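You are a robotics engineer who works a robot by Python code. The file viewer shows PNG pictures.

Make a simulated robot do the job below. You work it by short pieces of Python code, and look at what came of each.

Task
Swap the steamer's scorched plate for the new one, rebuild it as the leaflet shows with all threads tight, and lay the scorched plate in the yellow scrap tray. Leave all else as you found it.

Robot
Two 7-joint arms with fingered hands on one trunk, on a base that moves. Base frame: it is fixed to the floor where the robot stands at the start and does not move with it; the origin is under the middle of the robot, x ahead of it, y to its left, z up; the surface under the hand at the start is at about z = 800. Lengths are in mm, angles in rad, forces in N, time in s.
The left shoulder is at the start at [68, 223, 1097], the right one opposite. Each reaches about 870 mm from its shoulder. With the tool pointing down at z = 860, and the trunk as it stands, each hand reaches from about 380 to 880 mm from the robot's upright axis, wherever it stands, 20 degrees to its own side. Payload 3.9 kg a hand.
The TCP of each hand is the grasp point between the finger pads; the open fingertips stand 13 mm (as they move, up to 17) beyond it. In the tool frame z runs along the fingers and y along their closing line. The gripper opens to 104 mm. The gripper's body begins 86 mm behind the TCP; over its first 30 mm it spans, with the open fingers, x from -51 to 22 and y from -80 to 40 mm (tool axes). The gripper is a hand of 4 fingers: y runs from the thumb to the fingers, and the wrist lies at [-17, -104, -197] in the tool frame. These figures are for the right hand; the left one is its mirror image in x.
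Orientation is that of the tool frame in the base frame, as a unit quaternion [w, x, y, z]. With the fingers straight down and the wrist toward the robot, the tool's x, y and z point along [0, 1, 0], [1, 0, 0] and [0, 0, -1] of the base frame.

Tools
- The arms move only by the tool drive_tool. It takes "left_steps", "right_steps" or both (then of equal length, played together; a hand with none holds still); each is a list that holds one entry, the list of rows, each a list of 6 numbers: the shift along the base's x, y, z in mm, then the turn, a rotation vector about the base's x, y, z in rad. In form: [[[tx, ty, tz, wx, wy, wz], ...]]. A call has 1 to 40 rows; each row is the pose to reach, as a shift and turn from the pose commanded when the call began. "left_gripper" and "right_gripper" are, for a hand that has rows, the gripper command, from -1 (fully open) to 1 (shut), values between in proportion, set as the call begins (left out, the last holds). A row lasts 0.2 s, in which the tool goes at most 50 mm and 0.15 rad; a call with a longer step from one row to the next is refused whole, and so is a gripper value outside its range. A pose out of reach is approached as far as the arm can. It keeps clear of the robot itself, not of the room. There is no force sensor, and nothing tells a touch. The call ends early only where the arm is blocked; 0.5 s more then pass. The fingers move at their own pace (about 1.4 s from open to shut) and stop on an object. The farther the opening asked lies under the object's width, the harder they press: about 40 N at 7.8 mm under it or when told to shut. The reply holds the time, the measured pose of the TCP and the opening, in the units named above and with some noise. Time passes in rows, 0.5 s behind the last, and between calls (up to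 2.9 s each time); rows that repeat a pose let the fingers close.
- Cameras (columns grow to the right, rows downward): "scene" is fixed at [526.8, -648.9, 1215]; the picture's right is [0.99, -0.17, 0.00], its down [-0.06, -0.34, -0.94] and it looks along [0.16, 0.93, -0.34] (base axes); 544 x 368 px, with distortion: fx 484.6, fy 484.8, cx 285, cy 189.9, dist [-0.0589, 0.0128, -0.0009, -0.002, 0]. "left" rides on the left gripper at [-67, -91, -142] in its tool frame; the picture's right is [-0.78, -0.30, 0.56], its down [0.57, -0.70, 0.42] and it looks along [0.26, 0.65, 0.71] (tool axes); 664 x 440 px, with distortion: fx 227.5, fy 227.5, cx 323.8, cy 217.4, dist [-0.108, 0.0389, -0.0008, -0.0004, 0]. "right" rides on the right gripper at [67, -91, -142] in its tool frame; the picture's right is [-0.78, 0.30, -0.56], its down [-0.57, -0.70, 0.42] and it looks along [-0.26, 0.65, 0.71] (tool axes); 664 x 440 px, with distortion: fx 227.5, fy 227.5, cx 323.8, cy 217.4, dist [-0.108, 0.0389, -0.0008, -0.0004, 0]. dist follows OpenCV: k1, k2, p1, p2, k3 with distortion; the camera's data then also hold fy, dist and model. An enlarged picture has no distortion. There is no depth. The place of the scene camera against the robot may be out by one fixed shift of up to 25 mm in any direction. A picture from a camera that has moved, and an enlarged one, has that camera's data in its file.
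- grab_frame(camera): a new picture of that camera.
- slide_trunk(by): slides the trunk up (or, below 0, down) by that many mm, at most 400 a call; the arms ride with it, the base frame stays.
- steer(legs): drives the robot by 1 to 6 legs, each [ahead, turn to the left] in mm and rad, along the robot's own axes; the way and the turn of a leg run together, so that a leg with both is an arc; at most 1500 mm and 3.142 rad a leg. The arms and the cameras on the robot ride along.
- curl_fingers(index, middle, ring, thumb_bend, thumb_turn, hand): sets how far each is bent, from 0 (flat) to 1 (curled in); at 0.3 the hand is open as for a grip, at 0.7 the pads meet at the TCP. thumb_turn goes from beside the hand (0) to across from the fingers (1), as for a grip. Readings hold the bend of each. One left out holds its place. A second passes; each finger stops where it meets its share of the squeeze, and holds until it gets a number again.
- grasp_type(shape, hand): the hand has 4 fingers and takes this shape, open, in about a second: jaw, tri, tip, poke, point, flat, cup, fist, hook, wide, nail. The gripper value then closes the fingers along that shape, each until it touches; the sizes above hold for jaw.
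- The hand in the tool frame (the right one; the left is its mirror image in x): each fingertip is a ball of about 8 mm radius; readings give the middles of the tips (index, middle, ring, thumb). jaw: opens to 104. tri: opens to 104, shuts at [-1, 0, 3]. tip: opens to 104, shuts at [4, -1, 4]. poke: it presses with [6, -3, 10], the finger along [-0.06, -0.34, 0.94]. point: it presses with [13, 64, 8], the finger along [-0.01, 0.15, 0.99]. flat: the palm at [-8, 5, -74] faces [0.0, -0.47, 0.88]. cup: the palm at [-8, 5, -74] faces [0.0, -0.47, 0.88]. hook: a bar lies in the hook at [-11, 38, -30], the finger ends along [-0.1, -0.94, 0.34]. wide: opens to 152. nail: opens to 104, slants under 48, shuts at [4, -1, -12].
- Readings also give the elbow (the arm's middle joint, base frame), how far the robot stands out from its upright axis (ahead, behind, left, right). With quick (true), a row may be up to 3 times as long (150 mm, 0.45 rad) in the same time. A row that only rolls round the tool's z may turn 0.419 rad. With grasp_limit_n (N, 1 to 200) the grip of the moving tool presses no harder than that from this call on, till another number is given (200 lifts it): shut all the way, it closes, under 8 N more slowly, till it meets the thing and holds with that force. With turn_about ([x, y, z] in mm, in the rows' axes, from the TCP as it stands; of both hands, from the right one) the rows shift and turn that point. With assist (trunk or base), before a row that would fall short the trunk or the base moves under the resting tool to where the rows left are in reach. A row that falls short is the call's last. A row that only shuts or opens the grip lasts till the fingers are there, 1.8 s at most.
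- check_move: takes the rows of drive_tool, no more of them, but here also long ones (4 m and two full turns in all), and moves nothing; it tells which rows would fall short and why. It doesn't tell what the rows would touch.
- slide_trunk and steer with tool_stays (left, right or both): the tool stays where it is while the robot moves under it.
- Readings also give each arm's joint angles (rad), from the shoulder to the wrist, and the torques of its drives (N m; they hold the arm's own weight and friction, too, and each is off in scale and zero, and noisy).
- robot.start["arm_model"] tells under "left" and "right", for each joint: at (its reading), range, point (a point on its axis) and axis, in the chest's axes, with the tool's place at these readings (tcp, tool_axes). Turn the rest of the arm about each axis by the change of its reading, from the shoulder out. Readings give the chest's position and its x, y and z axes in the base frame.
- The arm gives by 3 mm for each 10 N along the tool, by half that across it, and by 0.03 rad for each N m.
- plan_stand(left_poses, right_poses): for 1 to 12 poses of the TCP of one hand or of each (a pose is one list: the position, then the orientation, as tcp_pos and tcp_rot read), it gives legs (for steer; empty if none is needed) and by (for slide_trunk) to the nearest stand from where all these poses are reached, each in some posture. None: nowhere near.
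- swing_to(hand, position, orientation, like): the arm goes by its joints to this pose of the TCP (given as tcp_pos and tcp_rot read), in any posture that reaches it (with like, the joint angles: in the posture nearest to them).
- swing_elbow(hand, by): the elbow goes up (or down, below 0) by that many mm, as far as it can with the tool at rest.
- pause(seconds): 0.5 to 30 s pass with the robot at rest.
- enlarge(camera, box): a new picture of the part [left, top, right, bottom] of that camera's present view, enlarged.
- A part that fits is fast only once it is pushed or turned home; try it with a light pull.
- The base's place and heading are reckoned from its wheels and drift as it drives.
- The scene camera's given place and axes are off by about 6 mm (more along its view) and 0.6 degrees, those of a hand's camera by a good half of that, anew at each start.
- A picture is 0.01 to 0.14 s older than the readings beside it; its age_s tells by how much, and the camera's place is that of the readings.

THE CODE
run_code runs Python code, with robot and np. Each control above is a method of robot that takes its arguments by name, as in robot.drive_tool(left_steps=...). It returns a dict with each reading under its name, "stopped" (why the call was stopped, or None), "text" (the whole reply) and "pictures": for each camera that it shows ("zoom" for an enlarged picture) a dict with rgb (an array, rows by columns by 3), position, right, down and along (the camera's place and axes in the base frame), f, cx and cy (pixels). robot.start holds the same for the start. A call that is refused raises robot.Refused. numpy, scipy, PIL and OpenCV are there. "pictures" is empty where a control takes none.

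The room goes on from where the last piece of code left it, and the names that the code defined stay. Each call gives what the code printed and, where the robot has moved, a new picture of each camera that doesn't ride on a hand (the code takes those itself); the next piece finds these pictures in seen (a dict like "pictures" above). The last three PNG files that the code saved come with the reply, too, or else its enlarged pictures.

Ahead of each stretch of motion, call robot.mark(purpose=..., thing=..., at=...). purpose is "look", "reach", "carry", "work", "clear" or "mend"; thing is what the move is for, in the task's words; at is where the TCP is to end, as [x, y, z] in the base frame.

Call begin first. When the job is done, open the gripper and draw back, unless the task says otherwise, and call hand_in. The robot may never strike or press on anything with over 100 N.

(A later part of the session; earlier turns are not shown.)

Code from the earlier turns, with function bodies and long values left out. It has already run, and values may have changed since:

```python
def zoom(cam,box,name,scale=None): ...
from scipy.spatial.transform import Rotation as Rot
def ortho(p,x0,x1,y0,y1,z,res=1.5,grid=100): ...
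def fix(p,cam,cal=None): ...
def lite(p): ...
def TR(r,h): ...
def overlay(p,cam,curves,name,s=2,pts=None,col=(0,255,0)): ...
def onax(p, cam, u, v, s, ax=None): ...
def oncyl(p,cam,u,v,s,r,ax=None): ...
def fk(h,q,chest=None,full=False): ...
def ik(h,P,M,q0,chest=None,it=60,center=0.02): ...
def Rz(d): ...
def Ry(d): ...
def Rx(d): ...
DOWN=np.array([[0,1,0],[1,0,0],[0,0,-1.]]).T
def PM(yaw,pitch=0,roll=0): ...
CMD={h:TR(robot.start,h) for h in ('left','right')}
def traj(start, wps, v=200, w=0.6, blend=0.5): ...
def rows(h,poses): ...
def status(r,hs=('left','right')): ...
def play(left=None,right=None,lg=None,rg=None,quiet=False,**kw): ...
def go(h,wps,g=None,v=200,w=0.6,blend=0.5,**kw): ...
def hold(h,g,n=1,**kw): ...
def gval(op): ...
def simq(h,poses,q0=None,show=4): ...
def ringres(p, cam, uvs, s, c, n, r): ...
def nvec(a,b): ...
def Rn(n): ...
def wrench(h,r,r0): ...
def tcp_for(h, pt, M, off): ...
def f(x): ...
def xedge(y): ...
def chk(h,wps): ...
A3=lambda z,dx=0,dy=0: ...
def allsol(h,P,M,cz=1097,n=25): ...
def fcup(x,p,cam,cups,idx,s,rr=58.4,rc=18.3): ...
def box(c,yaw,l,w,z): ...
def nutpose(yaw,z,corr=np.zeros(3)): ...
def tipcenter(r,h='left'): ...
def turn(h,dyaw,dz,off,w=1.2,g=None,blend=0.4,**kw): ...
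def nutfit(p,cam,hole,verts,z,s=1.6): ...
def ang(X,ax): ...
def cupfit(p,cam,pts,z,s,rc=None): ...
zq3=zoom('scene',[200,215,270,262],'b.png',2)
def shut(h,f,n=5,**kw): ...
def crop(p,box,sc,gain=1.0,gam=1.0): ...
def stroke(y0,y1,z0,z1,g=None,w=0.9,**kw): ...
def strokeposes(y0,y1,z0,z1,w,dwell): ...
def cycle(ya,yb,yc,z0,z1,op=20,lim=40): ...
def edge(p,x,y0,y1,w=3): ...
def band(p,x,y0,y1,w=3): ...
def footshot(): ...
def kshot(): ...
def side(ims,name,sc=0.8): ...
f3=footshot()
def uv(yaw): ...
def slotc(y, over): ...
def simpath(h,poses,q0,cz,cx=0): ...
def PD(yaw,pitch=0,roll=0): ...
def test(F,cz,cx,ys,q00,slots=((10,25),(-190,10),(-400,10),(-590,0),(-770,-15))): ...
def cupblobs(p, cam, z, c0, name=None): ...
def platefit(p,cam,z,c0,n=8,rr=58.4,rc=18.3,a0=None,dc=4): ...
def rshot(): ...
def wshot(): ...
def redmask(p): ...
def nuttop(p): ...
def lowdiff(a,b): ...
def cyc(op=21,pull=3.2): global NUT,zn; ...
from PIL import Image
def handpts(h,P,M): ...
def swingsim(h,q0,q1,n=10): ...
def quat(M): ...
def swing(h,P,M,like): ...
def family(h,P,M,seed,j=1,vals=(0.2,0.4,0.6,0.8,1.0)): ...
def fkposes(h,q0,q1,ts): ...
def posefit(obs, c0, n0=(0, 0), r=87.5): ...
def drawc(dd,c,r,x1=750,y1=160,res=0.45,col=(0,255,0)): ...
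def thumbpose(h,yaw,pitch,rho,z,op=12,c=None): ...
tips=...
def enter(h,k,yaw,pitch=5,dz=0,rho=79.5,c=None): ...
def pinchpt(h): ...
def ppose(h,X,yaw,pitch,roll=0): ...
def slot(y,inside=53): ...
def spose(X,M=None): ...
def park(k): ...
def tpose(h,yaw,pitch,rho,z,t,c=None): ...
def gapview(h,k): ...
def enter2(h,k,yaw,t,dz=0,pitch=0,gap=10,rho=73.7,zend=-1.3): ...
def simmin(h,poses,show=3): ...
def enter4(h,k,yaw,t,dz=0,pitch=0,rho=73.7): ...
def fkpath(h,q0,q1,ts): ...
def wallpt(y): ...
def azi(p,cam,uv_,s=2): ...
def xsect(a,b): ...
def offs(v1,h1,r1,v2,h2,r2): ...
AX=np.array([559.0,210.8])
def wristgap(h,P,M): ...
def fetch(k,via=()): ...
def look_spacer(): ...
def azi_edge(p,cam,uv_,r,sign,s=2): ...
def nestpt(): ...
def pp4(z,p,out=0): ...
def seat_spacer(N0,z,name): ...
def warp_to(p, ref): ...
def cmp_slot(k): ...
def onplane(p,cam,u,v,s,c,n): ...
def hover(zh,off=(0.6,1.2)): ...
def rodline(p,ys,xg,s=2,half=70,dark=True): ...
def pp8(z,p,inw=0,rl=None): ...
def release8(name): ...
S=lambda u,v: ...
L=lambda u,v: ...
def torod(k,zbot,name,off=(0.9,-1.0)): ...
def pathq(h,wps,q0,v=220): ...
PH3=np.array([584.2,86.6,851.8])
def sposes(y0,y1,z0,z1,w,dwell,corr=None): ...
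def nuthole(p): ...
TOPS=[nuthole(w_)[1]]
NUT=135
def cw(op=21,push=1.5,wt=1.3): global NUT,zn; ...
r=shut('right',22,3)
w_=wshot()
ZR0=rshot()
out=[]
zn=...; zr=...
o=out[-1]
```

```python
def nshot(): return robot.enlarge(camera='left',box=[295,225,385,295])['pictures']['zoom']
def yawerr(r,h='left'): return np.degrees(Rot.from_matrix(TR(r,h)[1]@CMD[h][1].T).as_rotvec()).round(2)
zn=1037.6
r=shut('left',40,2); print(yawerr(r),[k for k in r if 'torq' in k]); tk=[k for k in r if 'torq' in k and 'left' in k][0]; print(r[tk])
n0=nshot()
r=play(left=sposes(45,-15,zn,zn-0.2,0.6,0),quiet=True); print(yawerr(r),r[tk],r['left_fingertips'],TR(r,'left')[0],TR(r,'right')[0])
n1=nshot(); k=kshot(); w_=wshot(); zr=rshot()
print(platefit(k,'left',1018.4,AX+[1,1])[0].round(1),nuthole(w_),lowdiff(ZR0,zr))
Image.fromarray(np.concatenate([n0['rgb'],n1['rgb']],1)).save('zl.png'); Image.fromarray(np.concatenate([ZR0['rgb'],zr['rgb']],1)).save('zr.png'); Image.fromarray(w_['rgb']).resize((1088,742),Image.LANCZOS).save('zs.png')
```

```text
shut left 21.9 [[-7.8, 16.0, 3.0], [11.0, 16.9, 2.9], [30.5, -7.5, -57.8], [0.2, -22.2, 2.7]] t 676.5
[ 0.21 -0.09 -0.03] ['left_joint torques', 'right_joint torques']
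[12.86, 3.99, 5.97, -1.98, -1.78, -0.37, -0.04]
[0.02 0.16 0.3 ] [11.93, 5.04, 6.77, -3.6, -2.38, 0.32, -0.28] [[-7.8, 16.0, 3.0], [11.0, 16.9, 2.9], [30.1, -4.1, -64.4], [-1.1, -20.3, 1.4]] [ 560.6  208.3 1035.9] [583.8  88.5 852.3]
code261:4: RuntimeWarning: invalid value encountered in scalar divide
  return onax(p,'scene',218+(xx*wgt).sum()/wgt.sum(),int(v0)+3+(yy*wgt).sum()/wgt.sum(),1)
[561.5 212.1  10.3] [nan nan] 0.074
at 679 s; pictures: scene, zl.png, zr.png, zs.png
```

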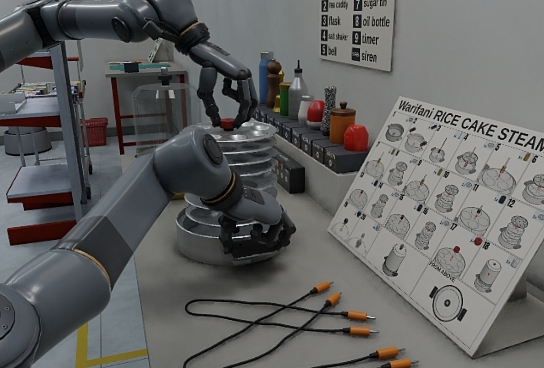

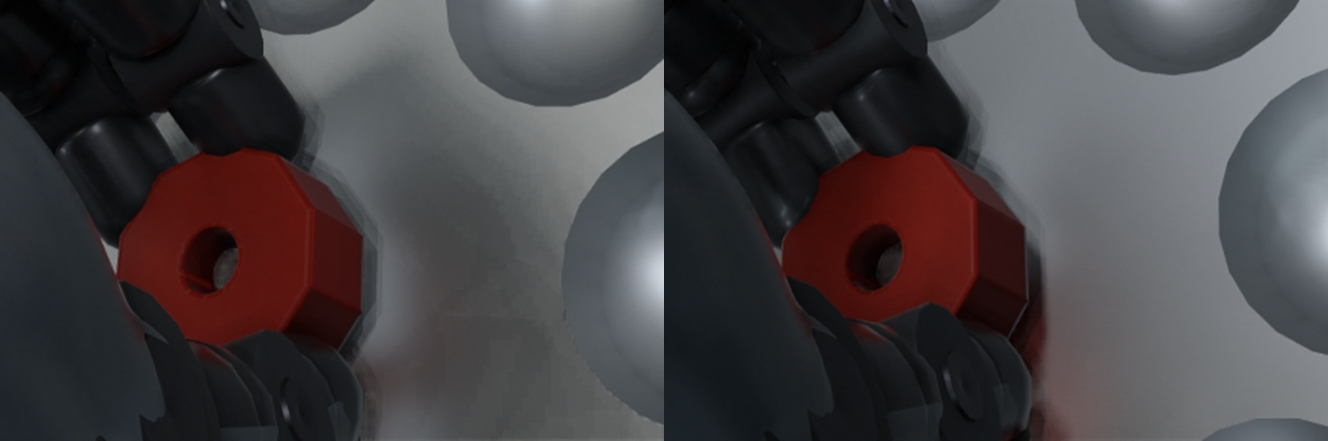

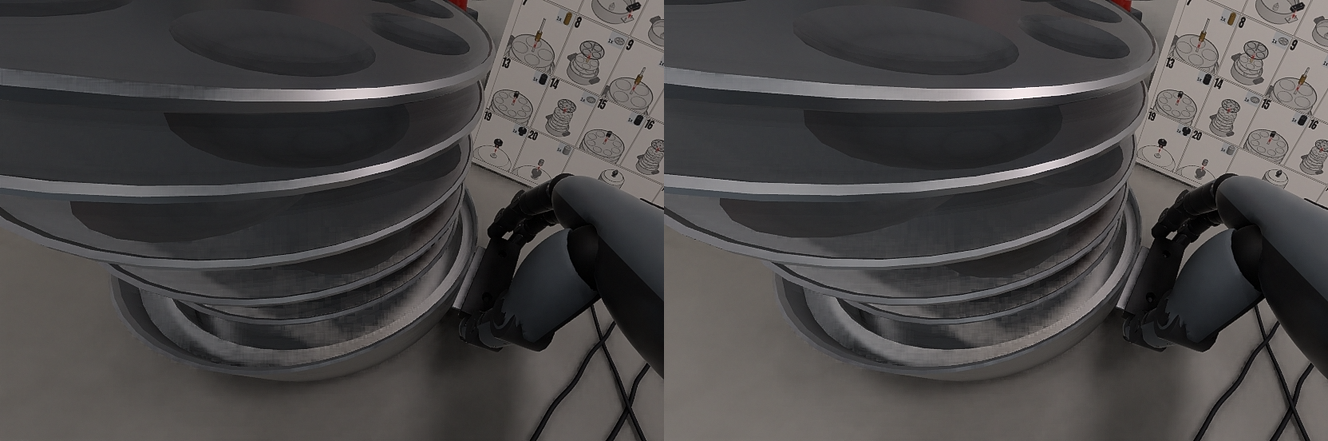

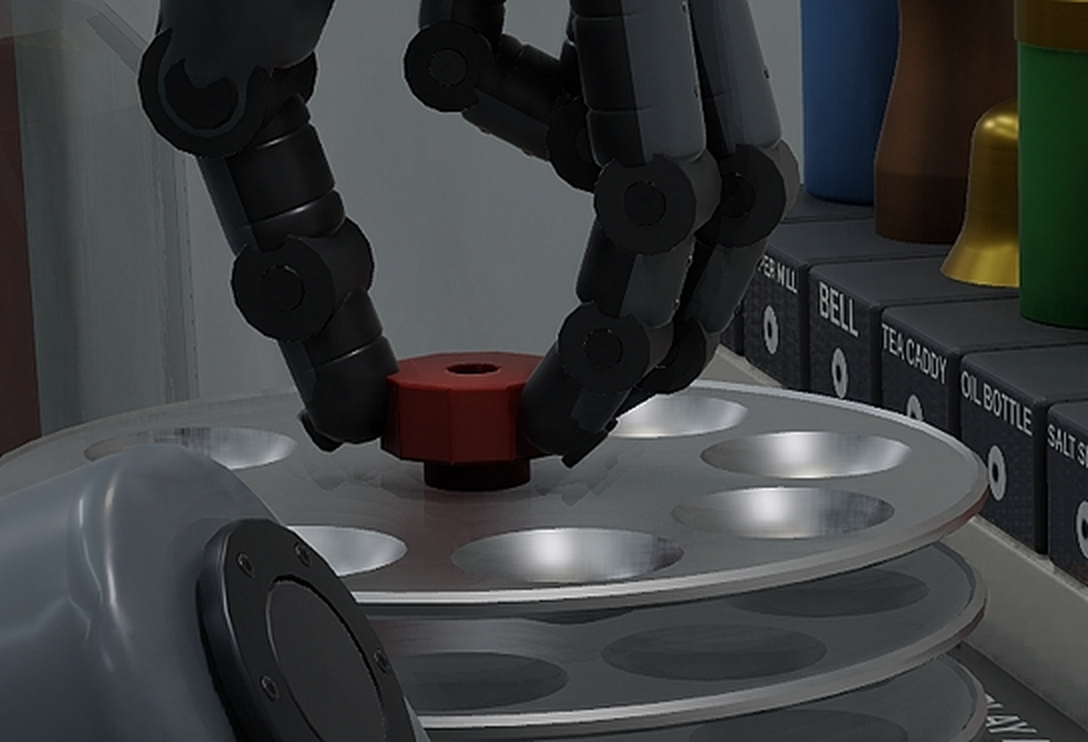

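```python
import linecache
ks=sorted([k for k in linecache.cache if k.startswith('code')],key=lambda k:int(k[4:]))
def nutphase(p,cam='left',z=1037.2,n=10):
    # angle of the nut's outline on the plane of its top, from the edges of the top face
    res=0.1; c0=AX+[0.5,1.0]
    im=np.array(ortho(fix(p,cam),c0[0]-24,c0[0]+24,c0[1]-24,c0[1]+24,z,res=res,grid=0))
    return im
i0,i1=nutphase(n0),nutphase(n1)
r=play(left=sposes(-15,-40,zn-0.2,zn-0.2,0.5,0),quiet=True); print(yawerr(r),r[tk],r['left_fingertips'],TR(r,'left')[0],TR(r,'right')[0])
n2=nshot(); k=kshot(); w_=wshot(); zr=rshot(); i2=nutphase(n2)
print(platefit(k,'left',1018.4,AX+[1,1])[0].round(1),lowdiff(ZR0,zr))
Image.fromarray(np.clip(np.concatenate([i0,i1,i2],1)*1.8,0,255).astype(np.uint8)).save('a.png')
Image.fromarray(np.concatenate([n1['rgb'],n2['rgb']],1)).save('zl.png'); Image.fromarray(w_['rgb']).resize((1088,742),Image.LANCZOS).save('zs.png')
```

```text
[-0.06 -0.15  0.31] [12.31, 6.7, 7.21, -3.89, -2.26, 0.62, -0.37] [[-7.8, 16.0, 3.0], [11.0, 16.9, 2.9], [30.1, -4.1, -64.4], [-0.3, -19.8, 2.1]] [ 559.   208.4 1035.9] [583.7  88.5 852.3]
[561.5 211.7   6.8] 0.081
at 681 s; pictures: scene, a.png, zl.png, zs.png
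```

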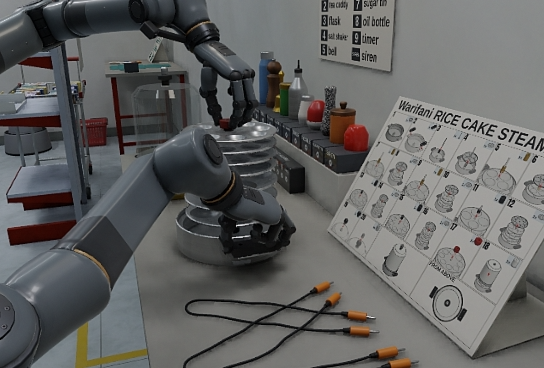

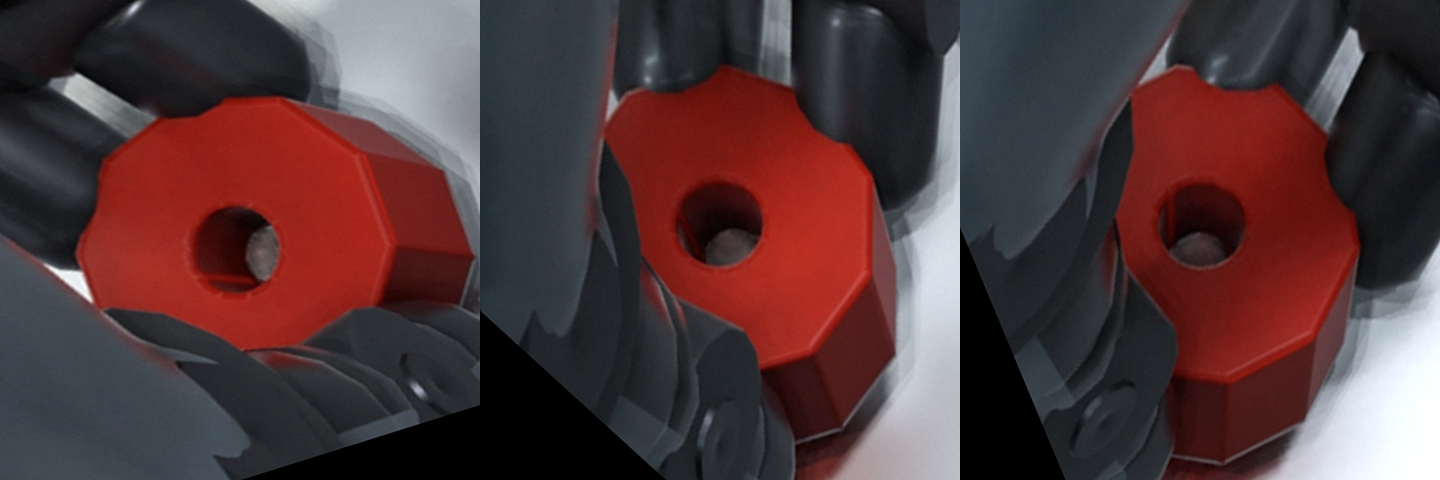

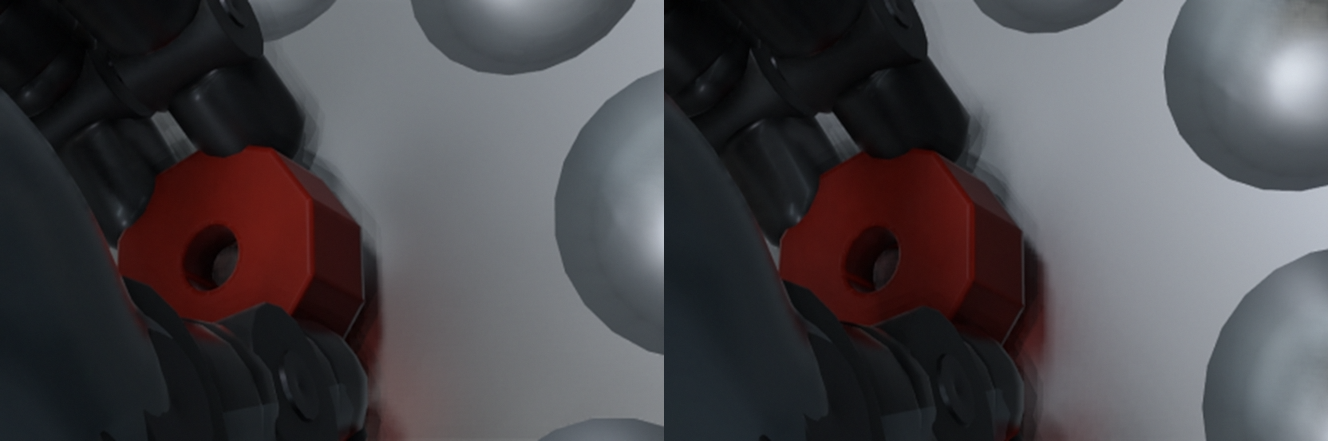

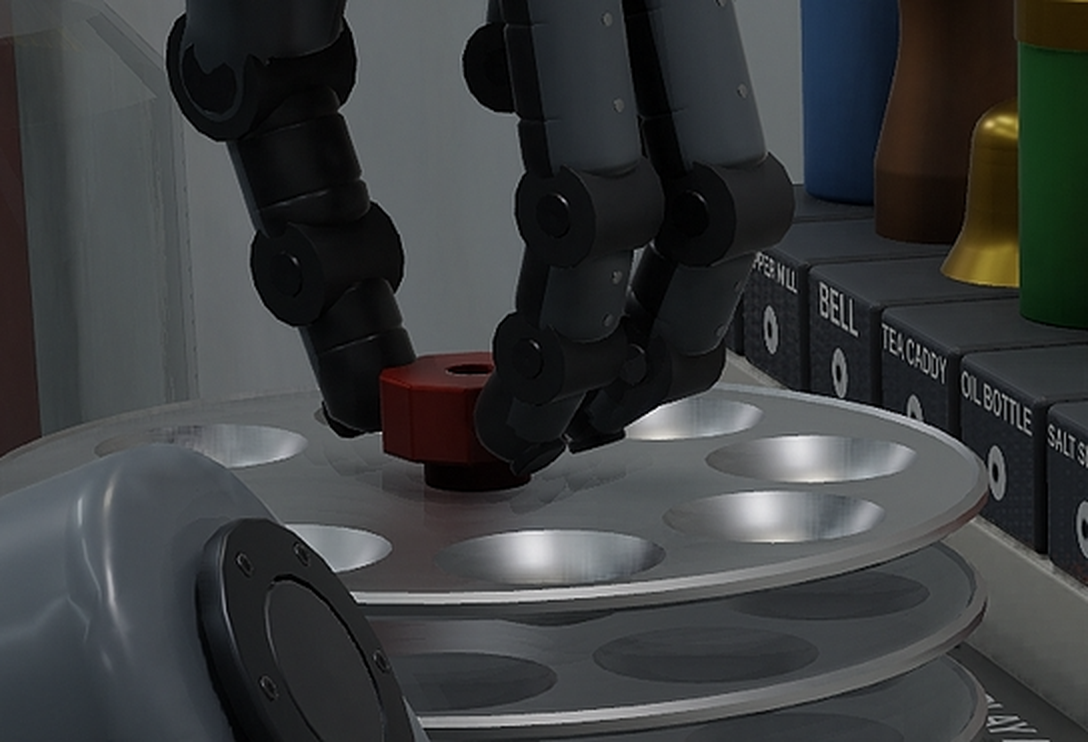

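```python
def tstep(y0,y1):
    r=play(left=sposes(y0,y1,zn-0.2,zn-0.2,0.5,0),quiet=True)
    n=nshot(); k=kshot(); zr=rshot()
    print(y1,yawerr(r),r[tk],r['left_fingertips'],TR(r,'left')[0],'R',TR(r,'right')[0],r['right_opening'],'p7',platefit(k,'left',1018.4,AX+[1,1])[0].round(1))
    return n,zr
n3,zr=tstep(-40,-65)
n4,zr=tstep(-65,-90)
Image.fromarray(np.clip(np.concatenate([nutphase(x) for x in (n2,n3,n4)],1)*1.8,0,255).astype(np.uint8)).save('a.png')
Image.fromarray(np.concatenate([n3['rgb'],n4['rgb']],1)).save('zl.png'); Image.fromarray(np.concatenate([ZR0['rgb'],zr['rgb']],1)).save('zr.png')
```

```text
-65 [-0.2  -0.16  0.29] [13.44, 6.54, 7.28, -3.16, -1.69, 0.63, -0.39] [[-7.8, 16.0, 3.0], [11.3, 16.8, 4.0], [30.1, -4.1, -64.4], [-0.3, -19.8, 2.1]] [ 557.5  207.8 1036.1] R [583.7  88.4 852.3] 62.2 p7 [561.7 211.4   2.1]
-90 [-0.46 -0.11  0.57] [15.94, 5.68, 7.61, -2.44, -0.95, 0.86, -0.46] [[-7.8, 16.0, 3.0], [11.3, 16.8, 4.0], [30.1, -4.1, -64.4], [-0.3, -19.8, 2.1]] [ 557.   210.3 1036.4] R [583.3  88.8 852.3] 62.2 p7 [562.  210.1  44.3]
at 684 s; pictures: scene, a.png, zl.png, zr.png
```

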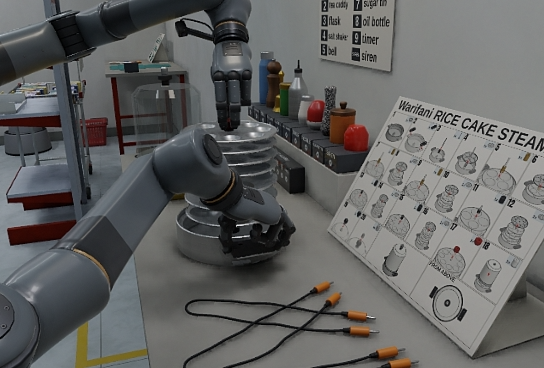

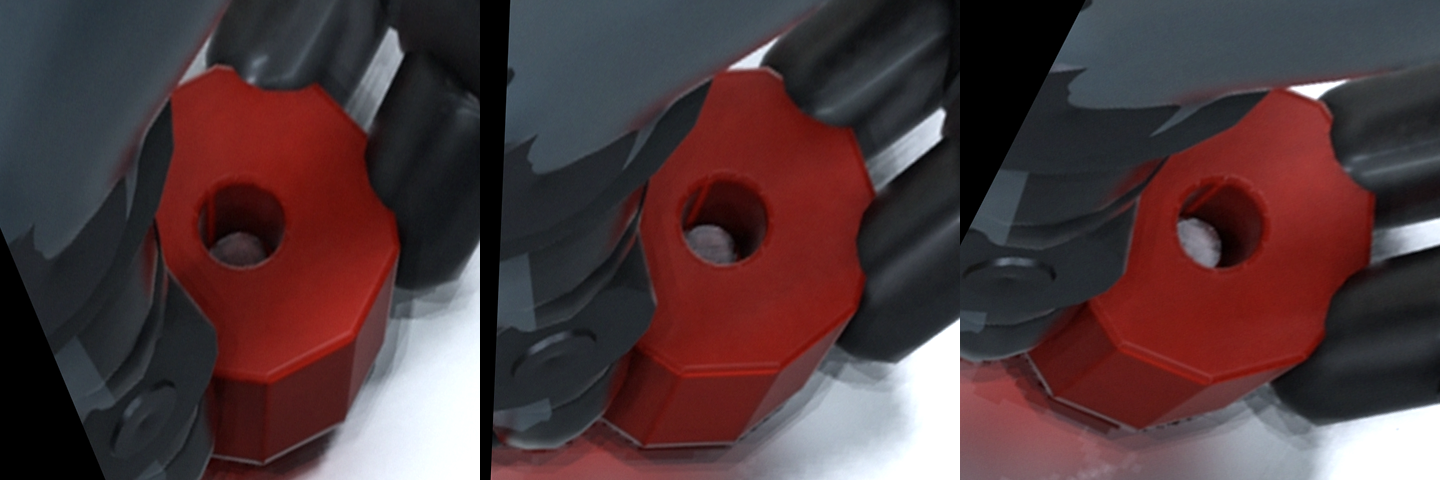

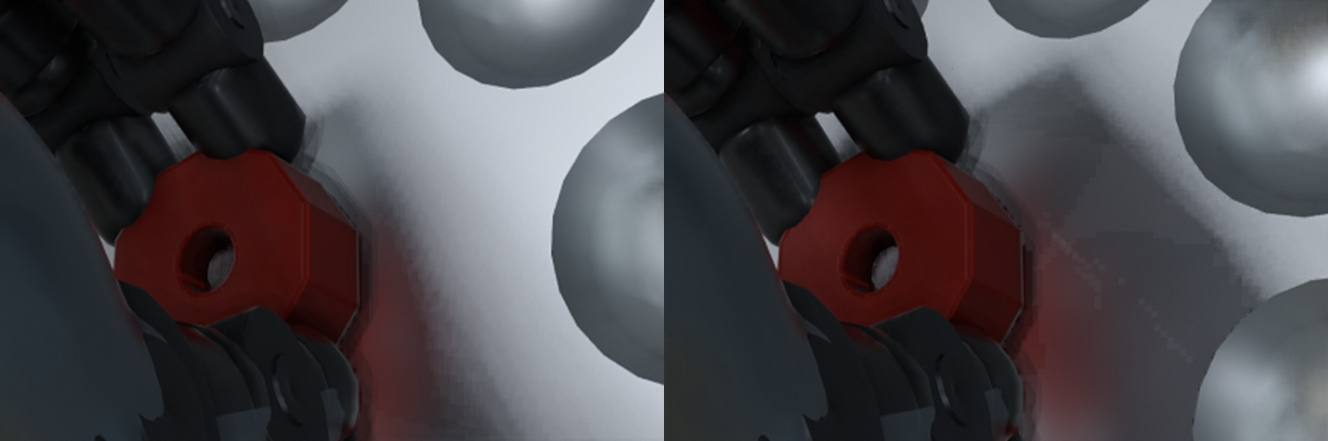

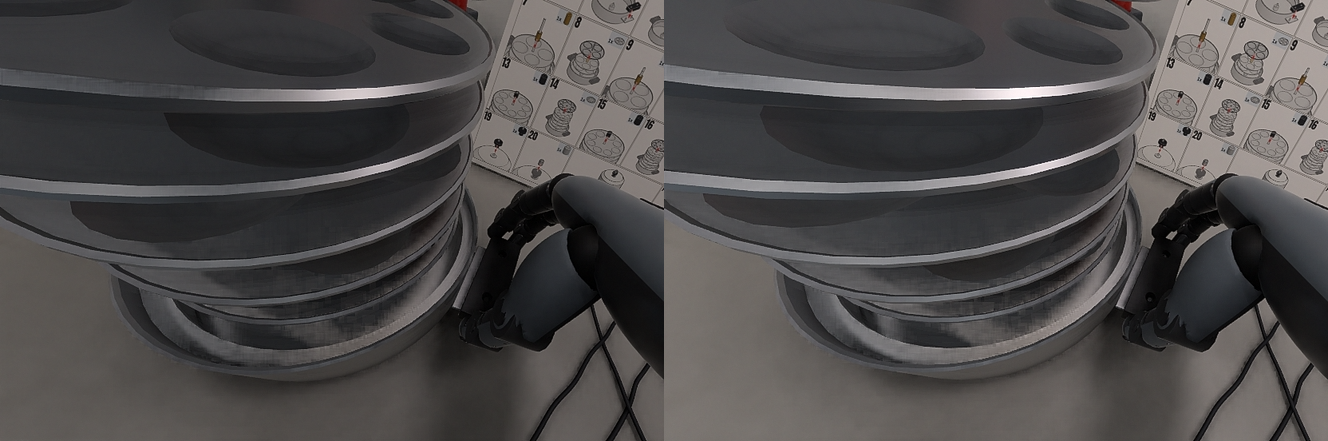

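```python
r=play(left=sposes(-90,45,zn-0.2,zn-0.2,1.5,4),lg=gval(43),quiet=True); NUT+=135
w_=wshot(); print(nuthole(w_), TR(r,'left')[0]); k=kshot(); print(platefit(k,'left',1018.4,AX+[1,1])[0].round(1))
Image.fromarray(w_['rgb']).resize((1088,742),Image.LANCZOS).save('zs.png')
f4=footshot(); Image.fromarray(np.concatenate([crop(z,(180,30,420,200),2.2,2.5,0.8) for z in (zq3,f3,f4)],1)).save('a.png')
```

```text
[   1.06 1037.05] [ 560.2  209.4 1036.7]
[558.8 211.3  44.6]
at 689 s; pictures: scene, zs.png, a.png
```

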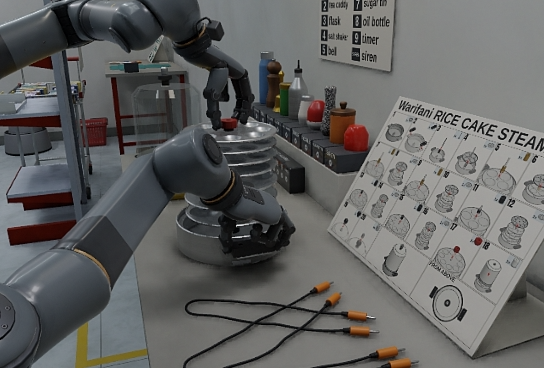

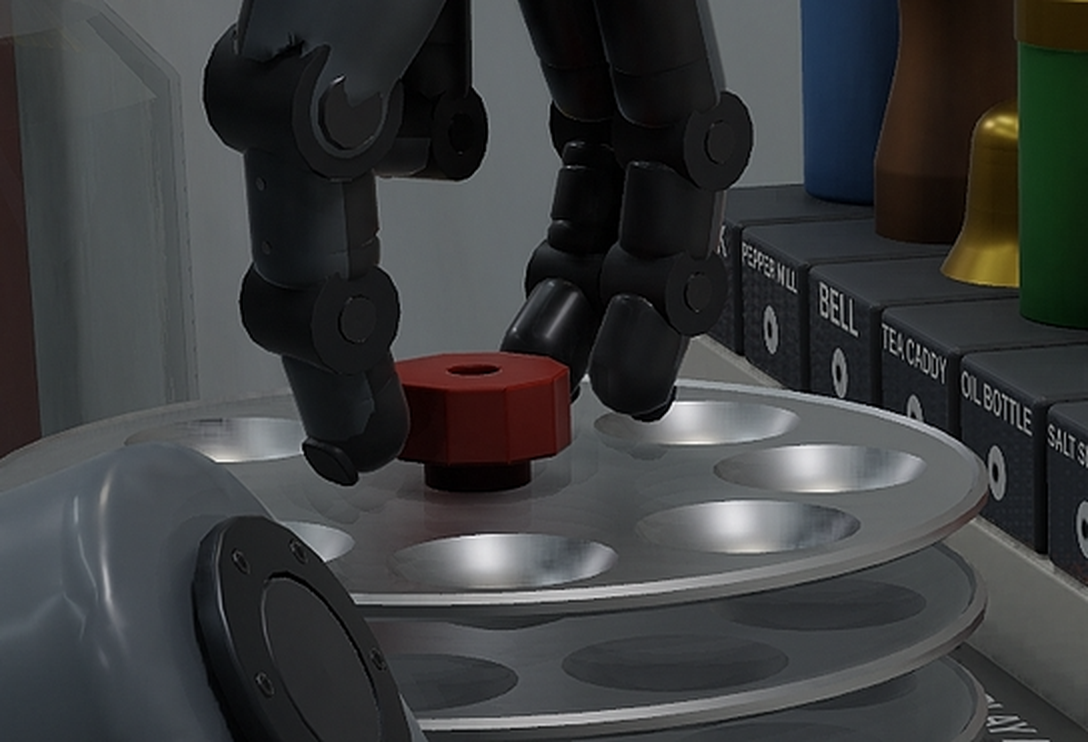

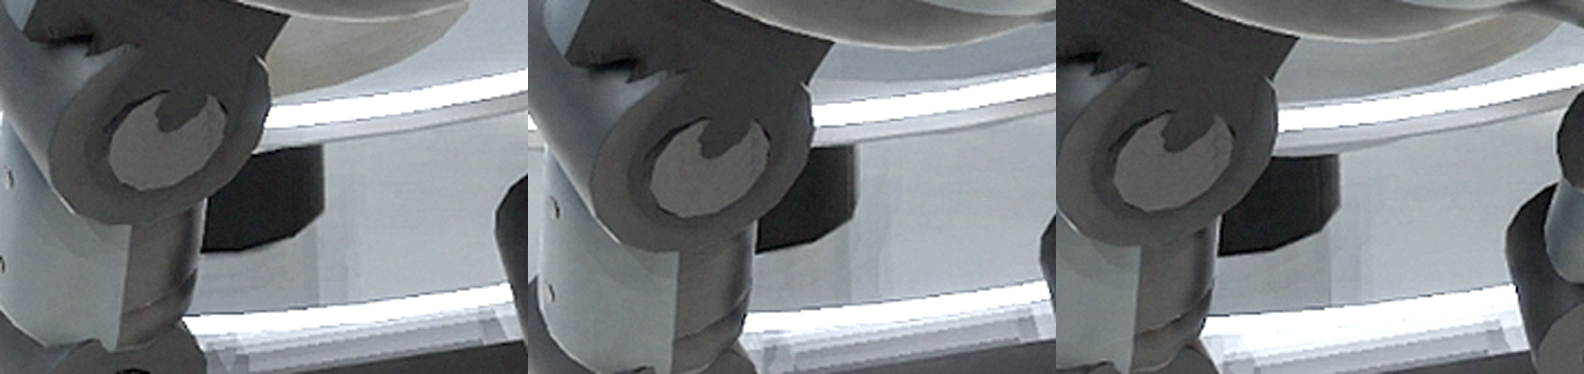

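```python
r=shut('left',40,2); m0=nshot(); print(yawerr(r),r[tk])
m1,zr=tstep(45,15)
m2,zr=tstep(15,-15)
Image.fromarray(np.clip(np.concatenate([nutphase(x) for x in (m0,m1,m2)],1)*1.8,0,255).astype(np.uint8)).save('a.png')
Image.fromarray(np.concatenate([m0['rgb'],m2['rgb']],1)).save('zl.png'); w_=wshot(); Image.fromarray(w_['rgb']).resize((1088,742),Image.LANCZOS).save('zs.png')
```

```text
shut left 21.7 [[-8.6, 17.2, 2.4], [11.1, 16.9, 4.0], [30.4, -7.0, -56.6], [-0.9, -20.2, 3.0]] t 690.3
[ 0.17 -0.19 -0.03] [13.24, 4.04, 5.87, -2.19, -2.07, -0.39, -0.06]
15 [ 0.27 -0.21  0.37] [11.75, 3.87, 5.63, -2.05, -1.74, -0.15, -0.28] [[-7.6, 16.6, 3.3], [11.7, 16.2, 3.8], [29.9, -3.6, -64.2], [-2.9, -21.5, 3.3]] [ 560.4  208.7 1036.9] R [583.6  88.7 852.5] 63.4 p7 [560.7 212.6  40. ]
-15 [ 0.21 -0.27  0.87] [11.97, 2.1, 6.82, -0.13, -0.93, 1.08, -0.28] [[-8.6, 17.9, 4.5], [11.5, 13.8, 4.4], [29.9, -3.6, -64.2], [3.3, -19.4, 2.0]] [ 560.7  211.6 1035.5] R [583.6  88.9 852.5] 63.2 p7 [561.3 213.   32.4]
at 694 s; pictures: scene, a.png, zl.png, zs.png
```

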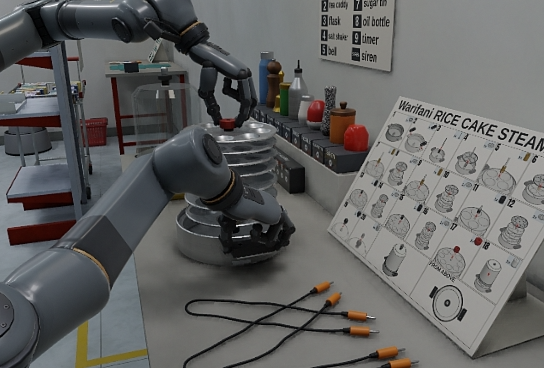

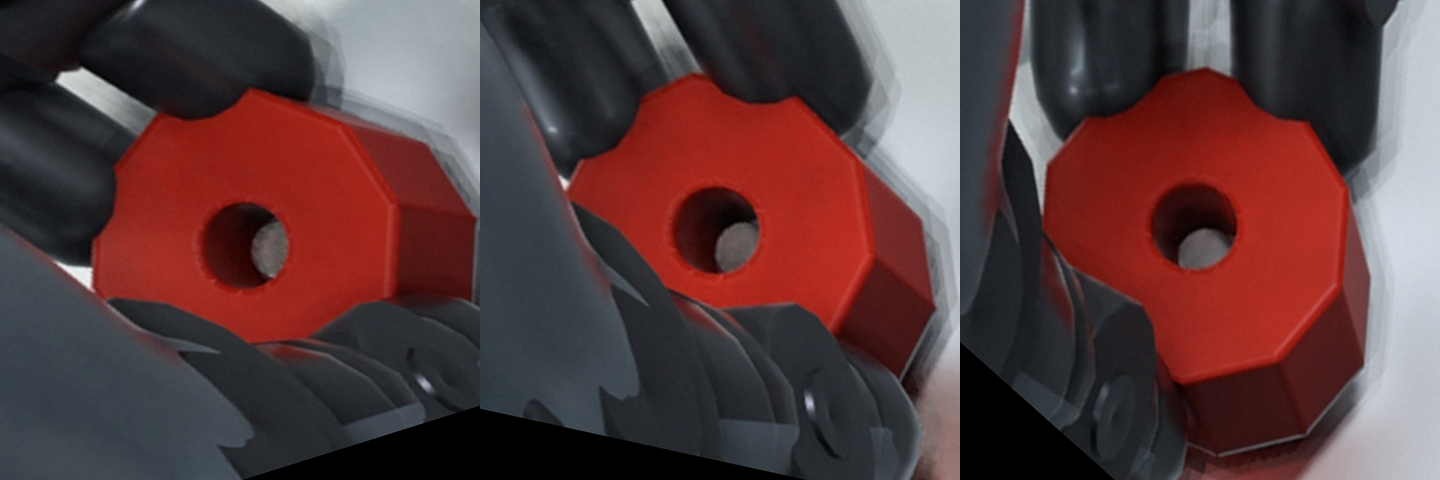

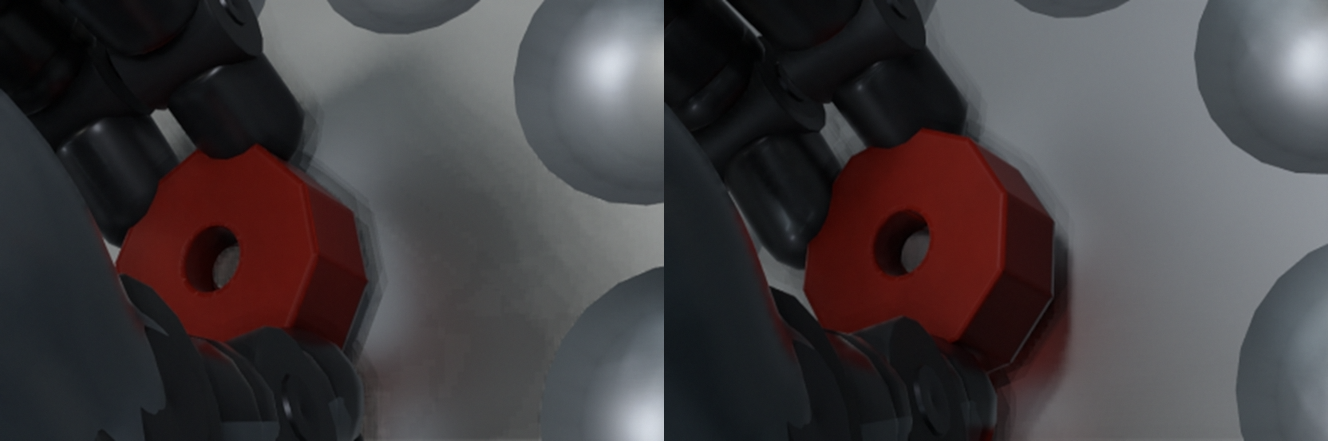

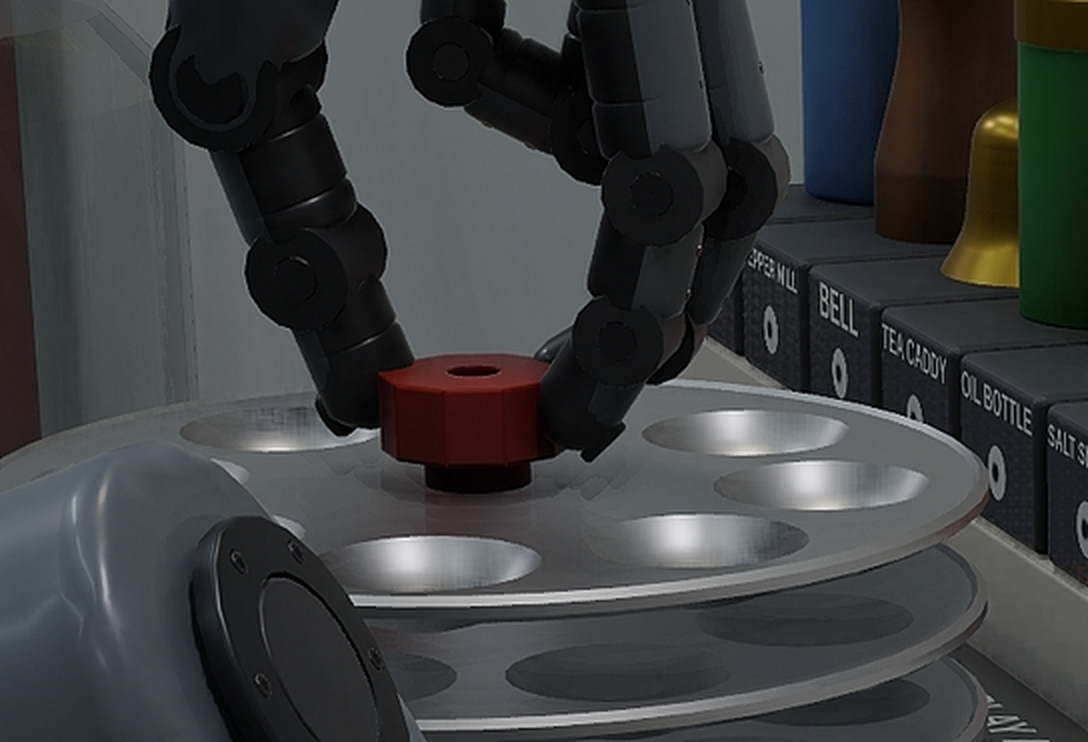

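```python
r=play(left=sposes(-15,10,zn-0.2,zn-0.2,1.0,4),lg=gval(43),quiet=True)
w_=wshot(); print(nuthole(w_), TR(r,'left')[0]); ma=nshot(); k=kshot(); print(platefit(k,'left',1018.4,AX+[1,1])[0].round(1))
r=shut('left',40,2); mb=nshot(); print(yawerr(r),r[tk],TR(r,'left')[0])
mc,zr=tstep(10,-8)
Image.fromarray(np.clip(np.concatenate([nutphase(x) for x in (ma,mb,mc)],1)*1.8,0,255).astype(np.uint8)).save('a.png')
w2=wshot(); Image.fromarray(np.concatenate([w_['rgb'],w2['rgb']],1)).save('zs.png'); Image.fromarray(np.concatenate([ZR0['rgb'],zr['rgb']],1)).save('zr.png')
```

```text
[   0.89 1036.93] [ 560.8  210.6 1036.3]
[561.1 213.1  32.8]
shut left 17.8 [[-8.6, 17.2, 4.3], [11.0, 17.1, 3.9], [30.0, -7.4, -61.3], [0.0, -20.0, 2.0]] t 699.7
[ 0.1  -0.24 -0.02] [11.9, 4.63, 6.21, -2.87, -2.34, -0.11, -0.11] [ 559.6  208.8 1036.9]
-8 [ 0.06 -0.25  0.87] [11.21, 1.3, 6.74, -0.34, -0.74, 1.12, -0.32] [[-8.0, 18.1, 4.6], [11.2, 15.4, 2.5], [29.7, -5.3, -63.8], [-7.5, -19.6, 3.2]] [ 560.   211.4 1037.6] R [583.5  88.7 852.4] 62.5 p7 [562.5 213.4  32.6]
at 701 s; pictures: scene, a.png, zs.png, zr.png
```

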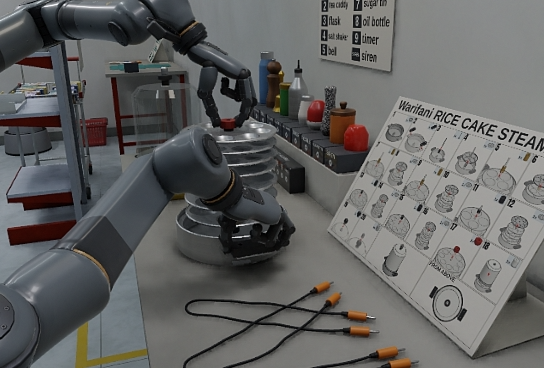

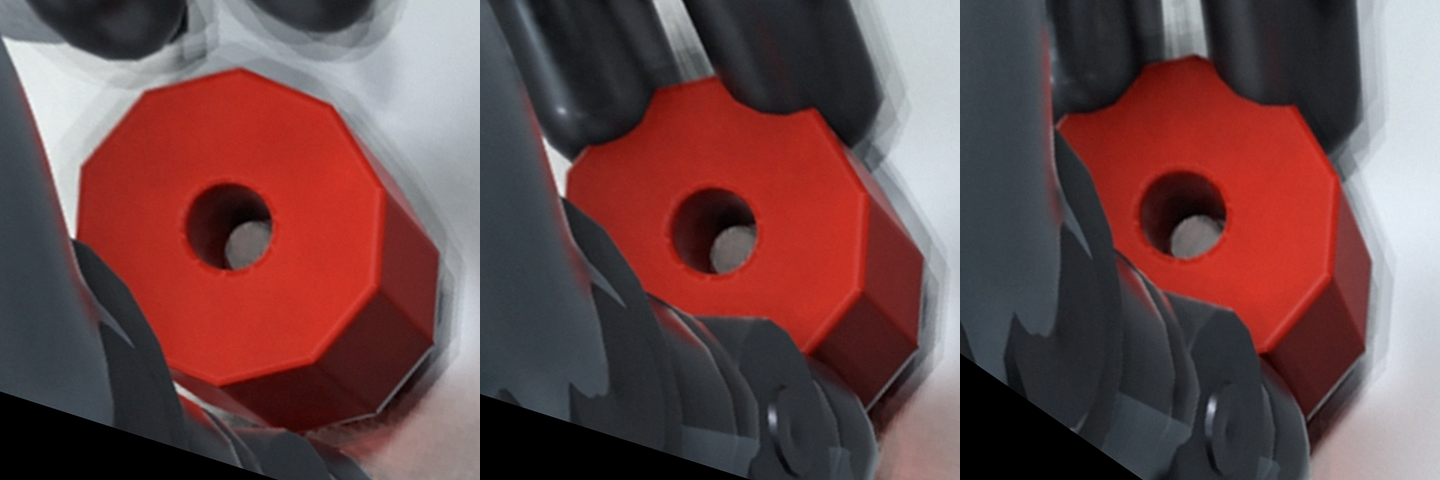

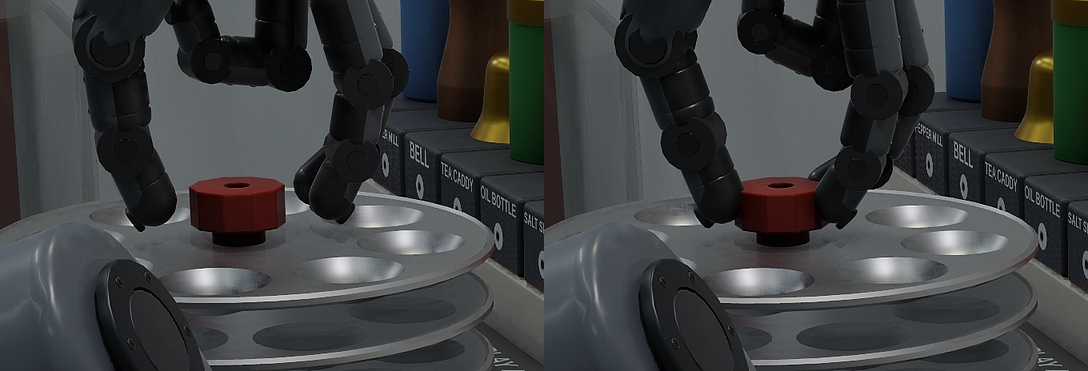

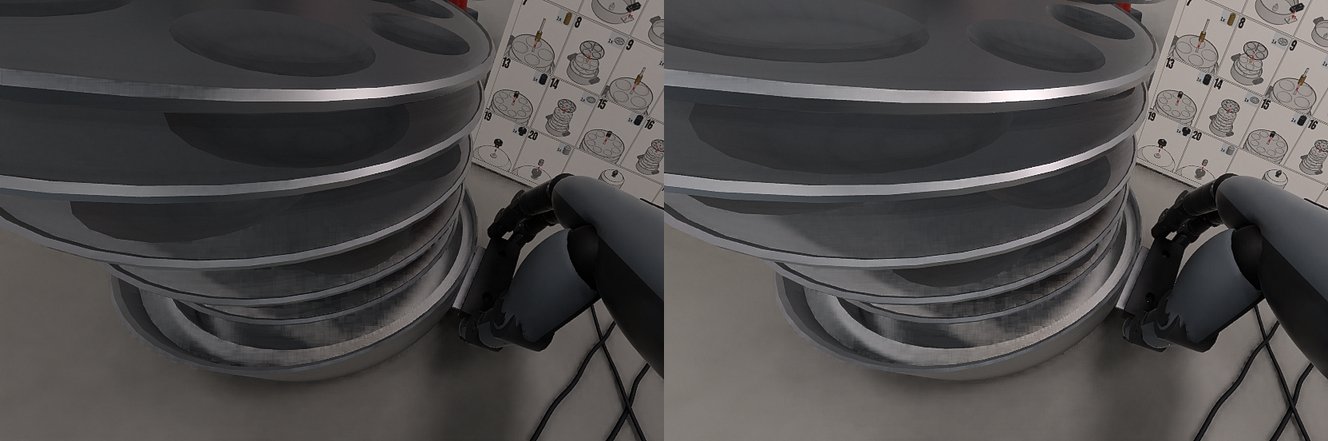

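```python
robot.mark(purpose='clear',thing='red nut',at=[575.,300.,1110.])
P0,M0=CMD['left']
r=play(left=[CMD['left']]*3+traj(CMD['left'],[(P0+[0,0,35],M0,100),(np.array([575,300,1110.]),Rz(0)@DOWN)],v=200,blend=0.4),lg=gval(50))
w_=wshot(); print(nuthole(w_)); Image.fromarray(w_['rgb']).resize((1088,742),Image.LANCZOS).save('zs.png')
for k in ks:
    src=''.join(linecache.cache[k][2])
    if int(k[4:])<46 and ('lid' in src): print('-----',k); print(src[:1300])
```

```text
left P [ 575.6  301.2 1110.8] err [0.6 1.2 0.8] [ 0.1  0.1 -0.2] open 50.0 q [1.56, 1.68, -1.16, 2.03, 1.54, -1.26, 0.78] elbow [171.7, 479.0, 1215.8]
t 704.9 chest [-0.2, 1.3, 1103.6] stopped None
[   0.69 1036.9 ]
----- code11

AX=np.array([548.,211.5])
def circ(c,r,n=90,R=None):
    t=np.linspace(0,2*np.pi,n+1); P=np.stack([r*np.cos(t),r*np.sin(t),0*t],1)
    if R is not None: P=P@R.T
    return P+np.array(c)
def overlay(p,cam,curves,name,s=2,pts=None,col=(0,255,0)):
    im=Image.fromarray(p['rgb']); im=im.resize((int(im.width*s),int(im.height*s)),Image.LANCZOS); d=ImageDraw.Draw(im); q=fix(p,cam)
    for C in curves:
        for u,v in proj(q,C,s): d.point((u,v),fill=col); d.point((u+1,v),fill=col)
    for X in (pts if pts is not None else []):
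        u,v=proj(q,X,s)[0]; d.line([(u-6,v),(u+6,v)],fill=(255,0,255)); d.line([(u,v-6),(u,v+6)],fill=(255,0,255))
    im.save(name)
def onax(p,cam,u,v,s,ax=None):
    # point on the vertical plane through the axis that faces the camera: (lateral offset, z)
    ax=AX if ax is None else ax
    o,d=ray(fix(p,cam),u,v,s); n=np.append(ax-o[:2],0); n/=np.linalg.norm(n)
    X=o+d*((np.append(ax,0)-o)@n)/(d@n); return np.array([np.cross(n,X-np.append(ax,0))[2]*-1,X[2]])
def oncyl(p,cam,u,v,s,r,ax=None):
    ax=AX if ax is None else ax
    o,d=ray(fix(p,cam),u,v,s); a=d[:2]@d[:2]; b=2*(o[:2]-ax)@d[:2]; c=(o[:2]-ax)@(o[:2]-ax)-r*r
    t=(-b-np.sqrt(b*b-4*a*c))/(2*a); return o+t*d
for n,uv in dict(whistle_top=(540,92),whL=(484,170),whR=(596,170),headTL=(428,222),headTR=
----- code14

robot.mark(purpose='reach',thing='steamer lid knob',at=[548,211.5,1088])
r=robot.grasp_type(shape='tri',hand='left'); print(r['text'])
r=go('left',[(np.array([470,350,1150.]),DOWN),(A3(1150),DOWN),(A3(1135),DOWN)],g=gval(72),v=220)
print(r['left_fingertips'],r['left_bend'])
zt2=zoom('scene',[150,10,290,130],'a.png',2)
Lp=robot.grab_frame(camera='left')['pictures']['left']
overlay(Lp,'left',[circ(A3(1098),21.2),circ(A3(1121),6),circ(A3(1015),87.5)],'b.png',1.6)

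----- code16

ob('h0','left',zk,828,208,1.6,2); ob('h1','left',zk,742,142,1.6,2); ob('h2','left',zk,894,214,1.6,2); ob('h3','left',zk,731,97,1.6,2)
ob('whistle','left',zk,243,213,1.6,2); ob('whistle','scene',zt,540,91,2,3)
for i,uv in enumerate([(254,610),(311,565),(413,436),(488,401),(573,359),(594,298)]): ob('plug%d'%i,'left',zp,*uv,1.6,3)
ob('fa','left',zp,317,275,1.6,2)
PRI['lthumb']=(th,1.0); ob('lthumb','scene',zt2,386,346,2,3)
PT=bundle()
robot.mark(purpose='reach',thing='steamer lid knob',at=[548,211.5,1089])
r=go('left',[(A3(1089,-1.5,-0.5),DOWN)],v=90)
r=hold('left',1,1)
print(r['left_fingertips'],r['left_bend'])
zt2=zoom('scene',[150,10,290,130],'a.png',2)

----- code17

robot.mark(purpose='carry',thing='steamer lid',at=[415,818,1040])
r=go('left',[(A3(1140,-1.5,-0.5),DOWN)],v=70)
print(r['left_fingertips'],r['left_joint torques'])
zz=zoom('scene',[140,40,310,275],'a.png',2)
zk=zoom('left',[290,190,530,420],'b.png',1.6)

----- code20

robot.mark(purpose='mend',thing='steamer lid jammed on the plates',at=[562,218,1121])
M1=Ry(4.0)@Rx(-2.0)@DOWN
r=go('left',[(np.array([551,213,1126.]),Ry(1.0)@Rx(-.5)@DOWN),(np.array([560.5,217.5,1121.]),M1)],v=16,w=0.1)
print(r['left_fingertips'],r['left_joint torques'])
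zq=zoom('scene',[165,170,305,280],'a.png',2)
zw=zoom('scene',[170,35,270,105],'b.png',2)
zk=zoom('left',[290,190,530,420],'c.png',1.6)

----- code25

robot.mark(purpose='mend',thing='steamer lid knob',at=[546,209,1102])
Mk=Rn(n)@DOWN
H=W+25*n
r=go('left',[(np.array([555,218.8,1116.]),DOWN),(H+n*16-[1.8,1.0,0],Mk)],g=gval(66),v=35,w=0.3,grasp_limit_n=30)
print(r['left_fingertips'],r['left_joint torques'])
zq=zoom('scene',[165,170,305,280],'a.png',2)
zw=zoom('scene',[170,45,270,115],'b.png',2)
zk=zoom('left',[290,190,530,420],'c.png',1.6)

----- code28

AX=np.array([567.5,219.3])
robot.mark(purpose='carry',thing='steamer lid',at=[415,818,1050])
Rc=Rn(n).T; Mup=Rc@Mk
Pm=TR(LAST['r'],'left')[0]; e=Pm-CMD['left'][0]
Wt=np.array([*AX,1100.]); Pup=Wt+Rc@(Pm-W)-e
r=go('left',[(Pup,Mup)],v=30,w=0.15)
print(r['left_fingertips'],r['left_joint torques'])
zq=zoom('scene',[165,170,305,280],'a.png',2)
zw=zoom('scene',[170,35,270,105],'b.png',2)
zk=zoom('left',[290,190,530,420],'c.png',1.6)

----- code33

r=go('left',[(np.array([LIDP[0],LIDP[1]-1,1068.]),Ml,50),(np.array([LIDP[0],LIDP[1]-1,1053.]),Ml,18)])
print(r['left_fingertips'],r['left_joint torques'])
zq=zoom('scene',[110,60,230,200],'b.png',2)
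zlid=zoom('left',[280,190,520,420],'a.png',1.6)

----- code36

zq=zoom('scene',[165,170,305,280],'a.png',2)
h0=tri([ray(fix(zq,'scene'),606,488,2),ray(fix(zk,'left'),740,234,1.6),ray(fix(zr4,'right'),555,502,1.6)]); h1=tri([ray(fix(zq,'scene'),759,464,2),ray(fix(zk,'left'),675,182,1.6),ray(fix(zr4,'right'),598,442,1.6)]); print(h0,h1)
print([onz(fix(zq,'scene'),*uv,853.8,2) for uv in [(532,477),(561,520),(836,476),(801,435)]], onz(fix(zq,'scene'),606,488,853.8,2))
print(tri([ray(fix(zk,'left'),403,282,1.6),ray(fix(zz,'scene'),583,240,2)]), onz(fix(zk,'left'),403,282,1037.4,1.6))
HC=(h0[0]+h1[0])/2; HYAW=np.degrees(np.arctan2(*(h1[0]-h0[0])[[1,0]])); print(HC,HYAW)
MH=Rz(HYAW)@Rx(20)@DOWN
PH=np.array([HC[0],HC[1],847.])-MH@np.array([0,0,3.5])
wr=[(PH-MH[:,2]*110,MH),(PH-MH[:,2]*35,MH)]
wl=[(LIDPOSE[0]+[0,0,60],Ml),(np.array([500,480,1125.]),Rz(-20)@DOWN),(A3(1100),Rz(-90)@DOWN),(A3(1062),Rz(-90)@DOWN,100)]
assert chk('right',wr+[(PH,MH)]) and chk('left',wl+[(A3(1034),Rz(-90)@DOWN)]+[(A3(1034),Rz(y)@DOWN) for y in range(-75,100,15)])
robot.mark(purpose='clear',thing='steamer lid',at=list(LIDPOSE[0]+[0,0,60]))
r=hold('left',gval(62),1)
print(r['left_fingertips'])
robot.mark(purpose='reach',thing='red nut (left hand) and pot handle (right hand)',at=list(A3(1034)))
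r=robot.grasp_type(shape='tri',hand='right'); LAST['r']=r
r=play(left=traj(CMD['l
at 705 s; pictures: scene, zs.png
```

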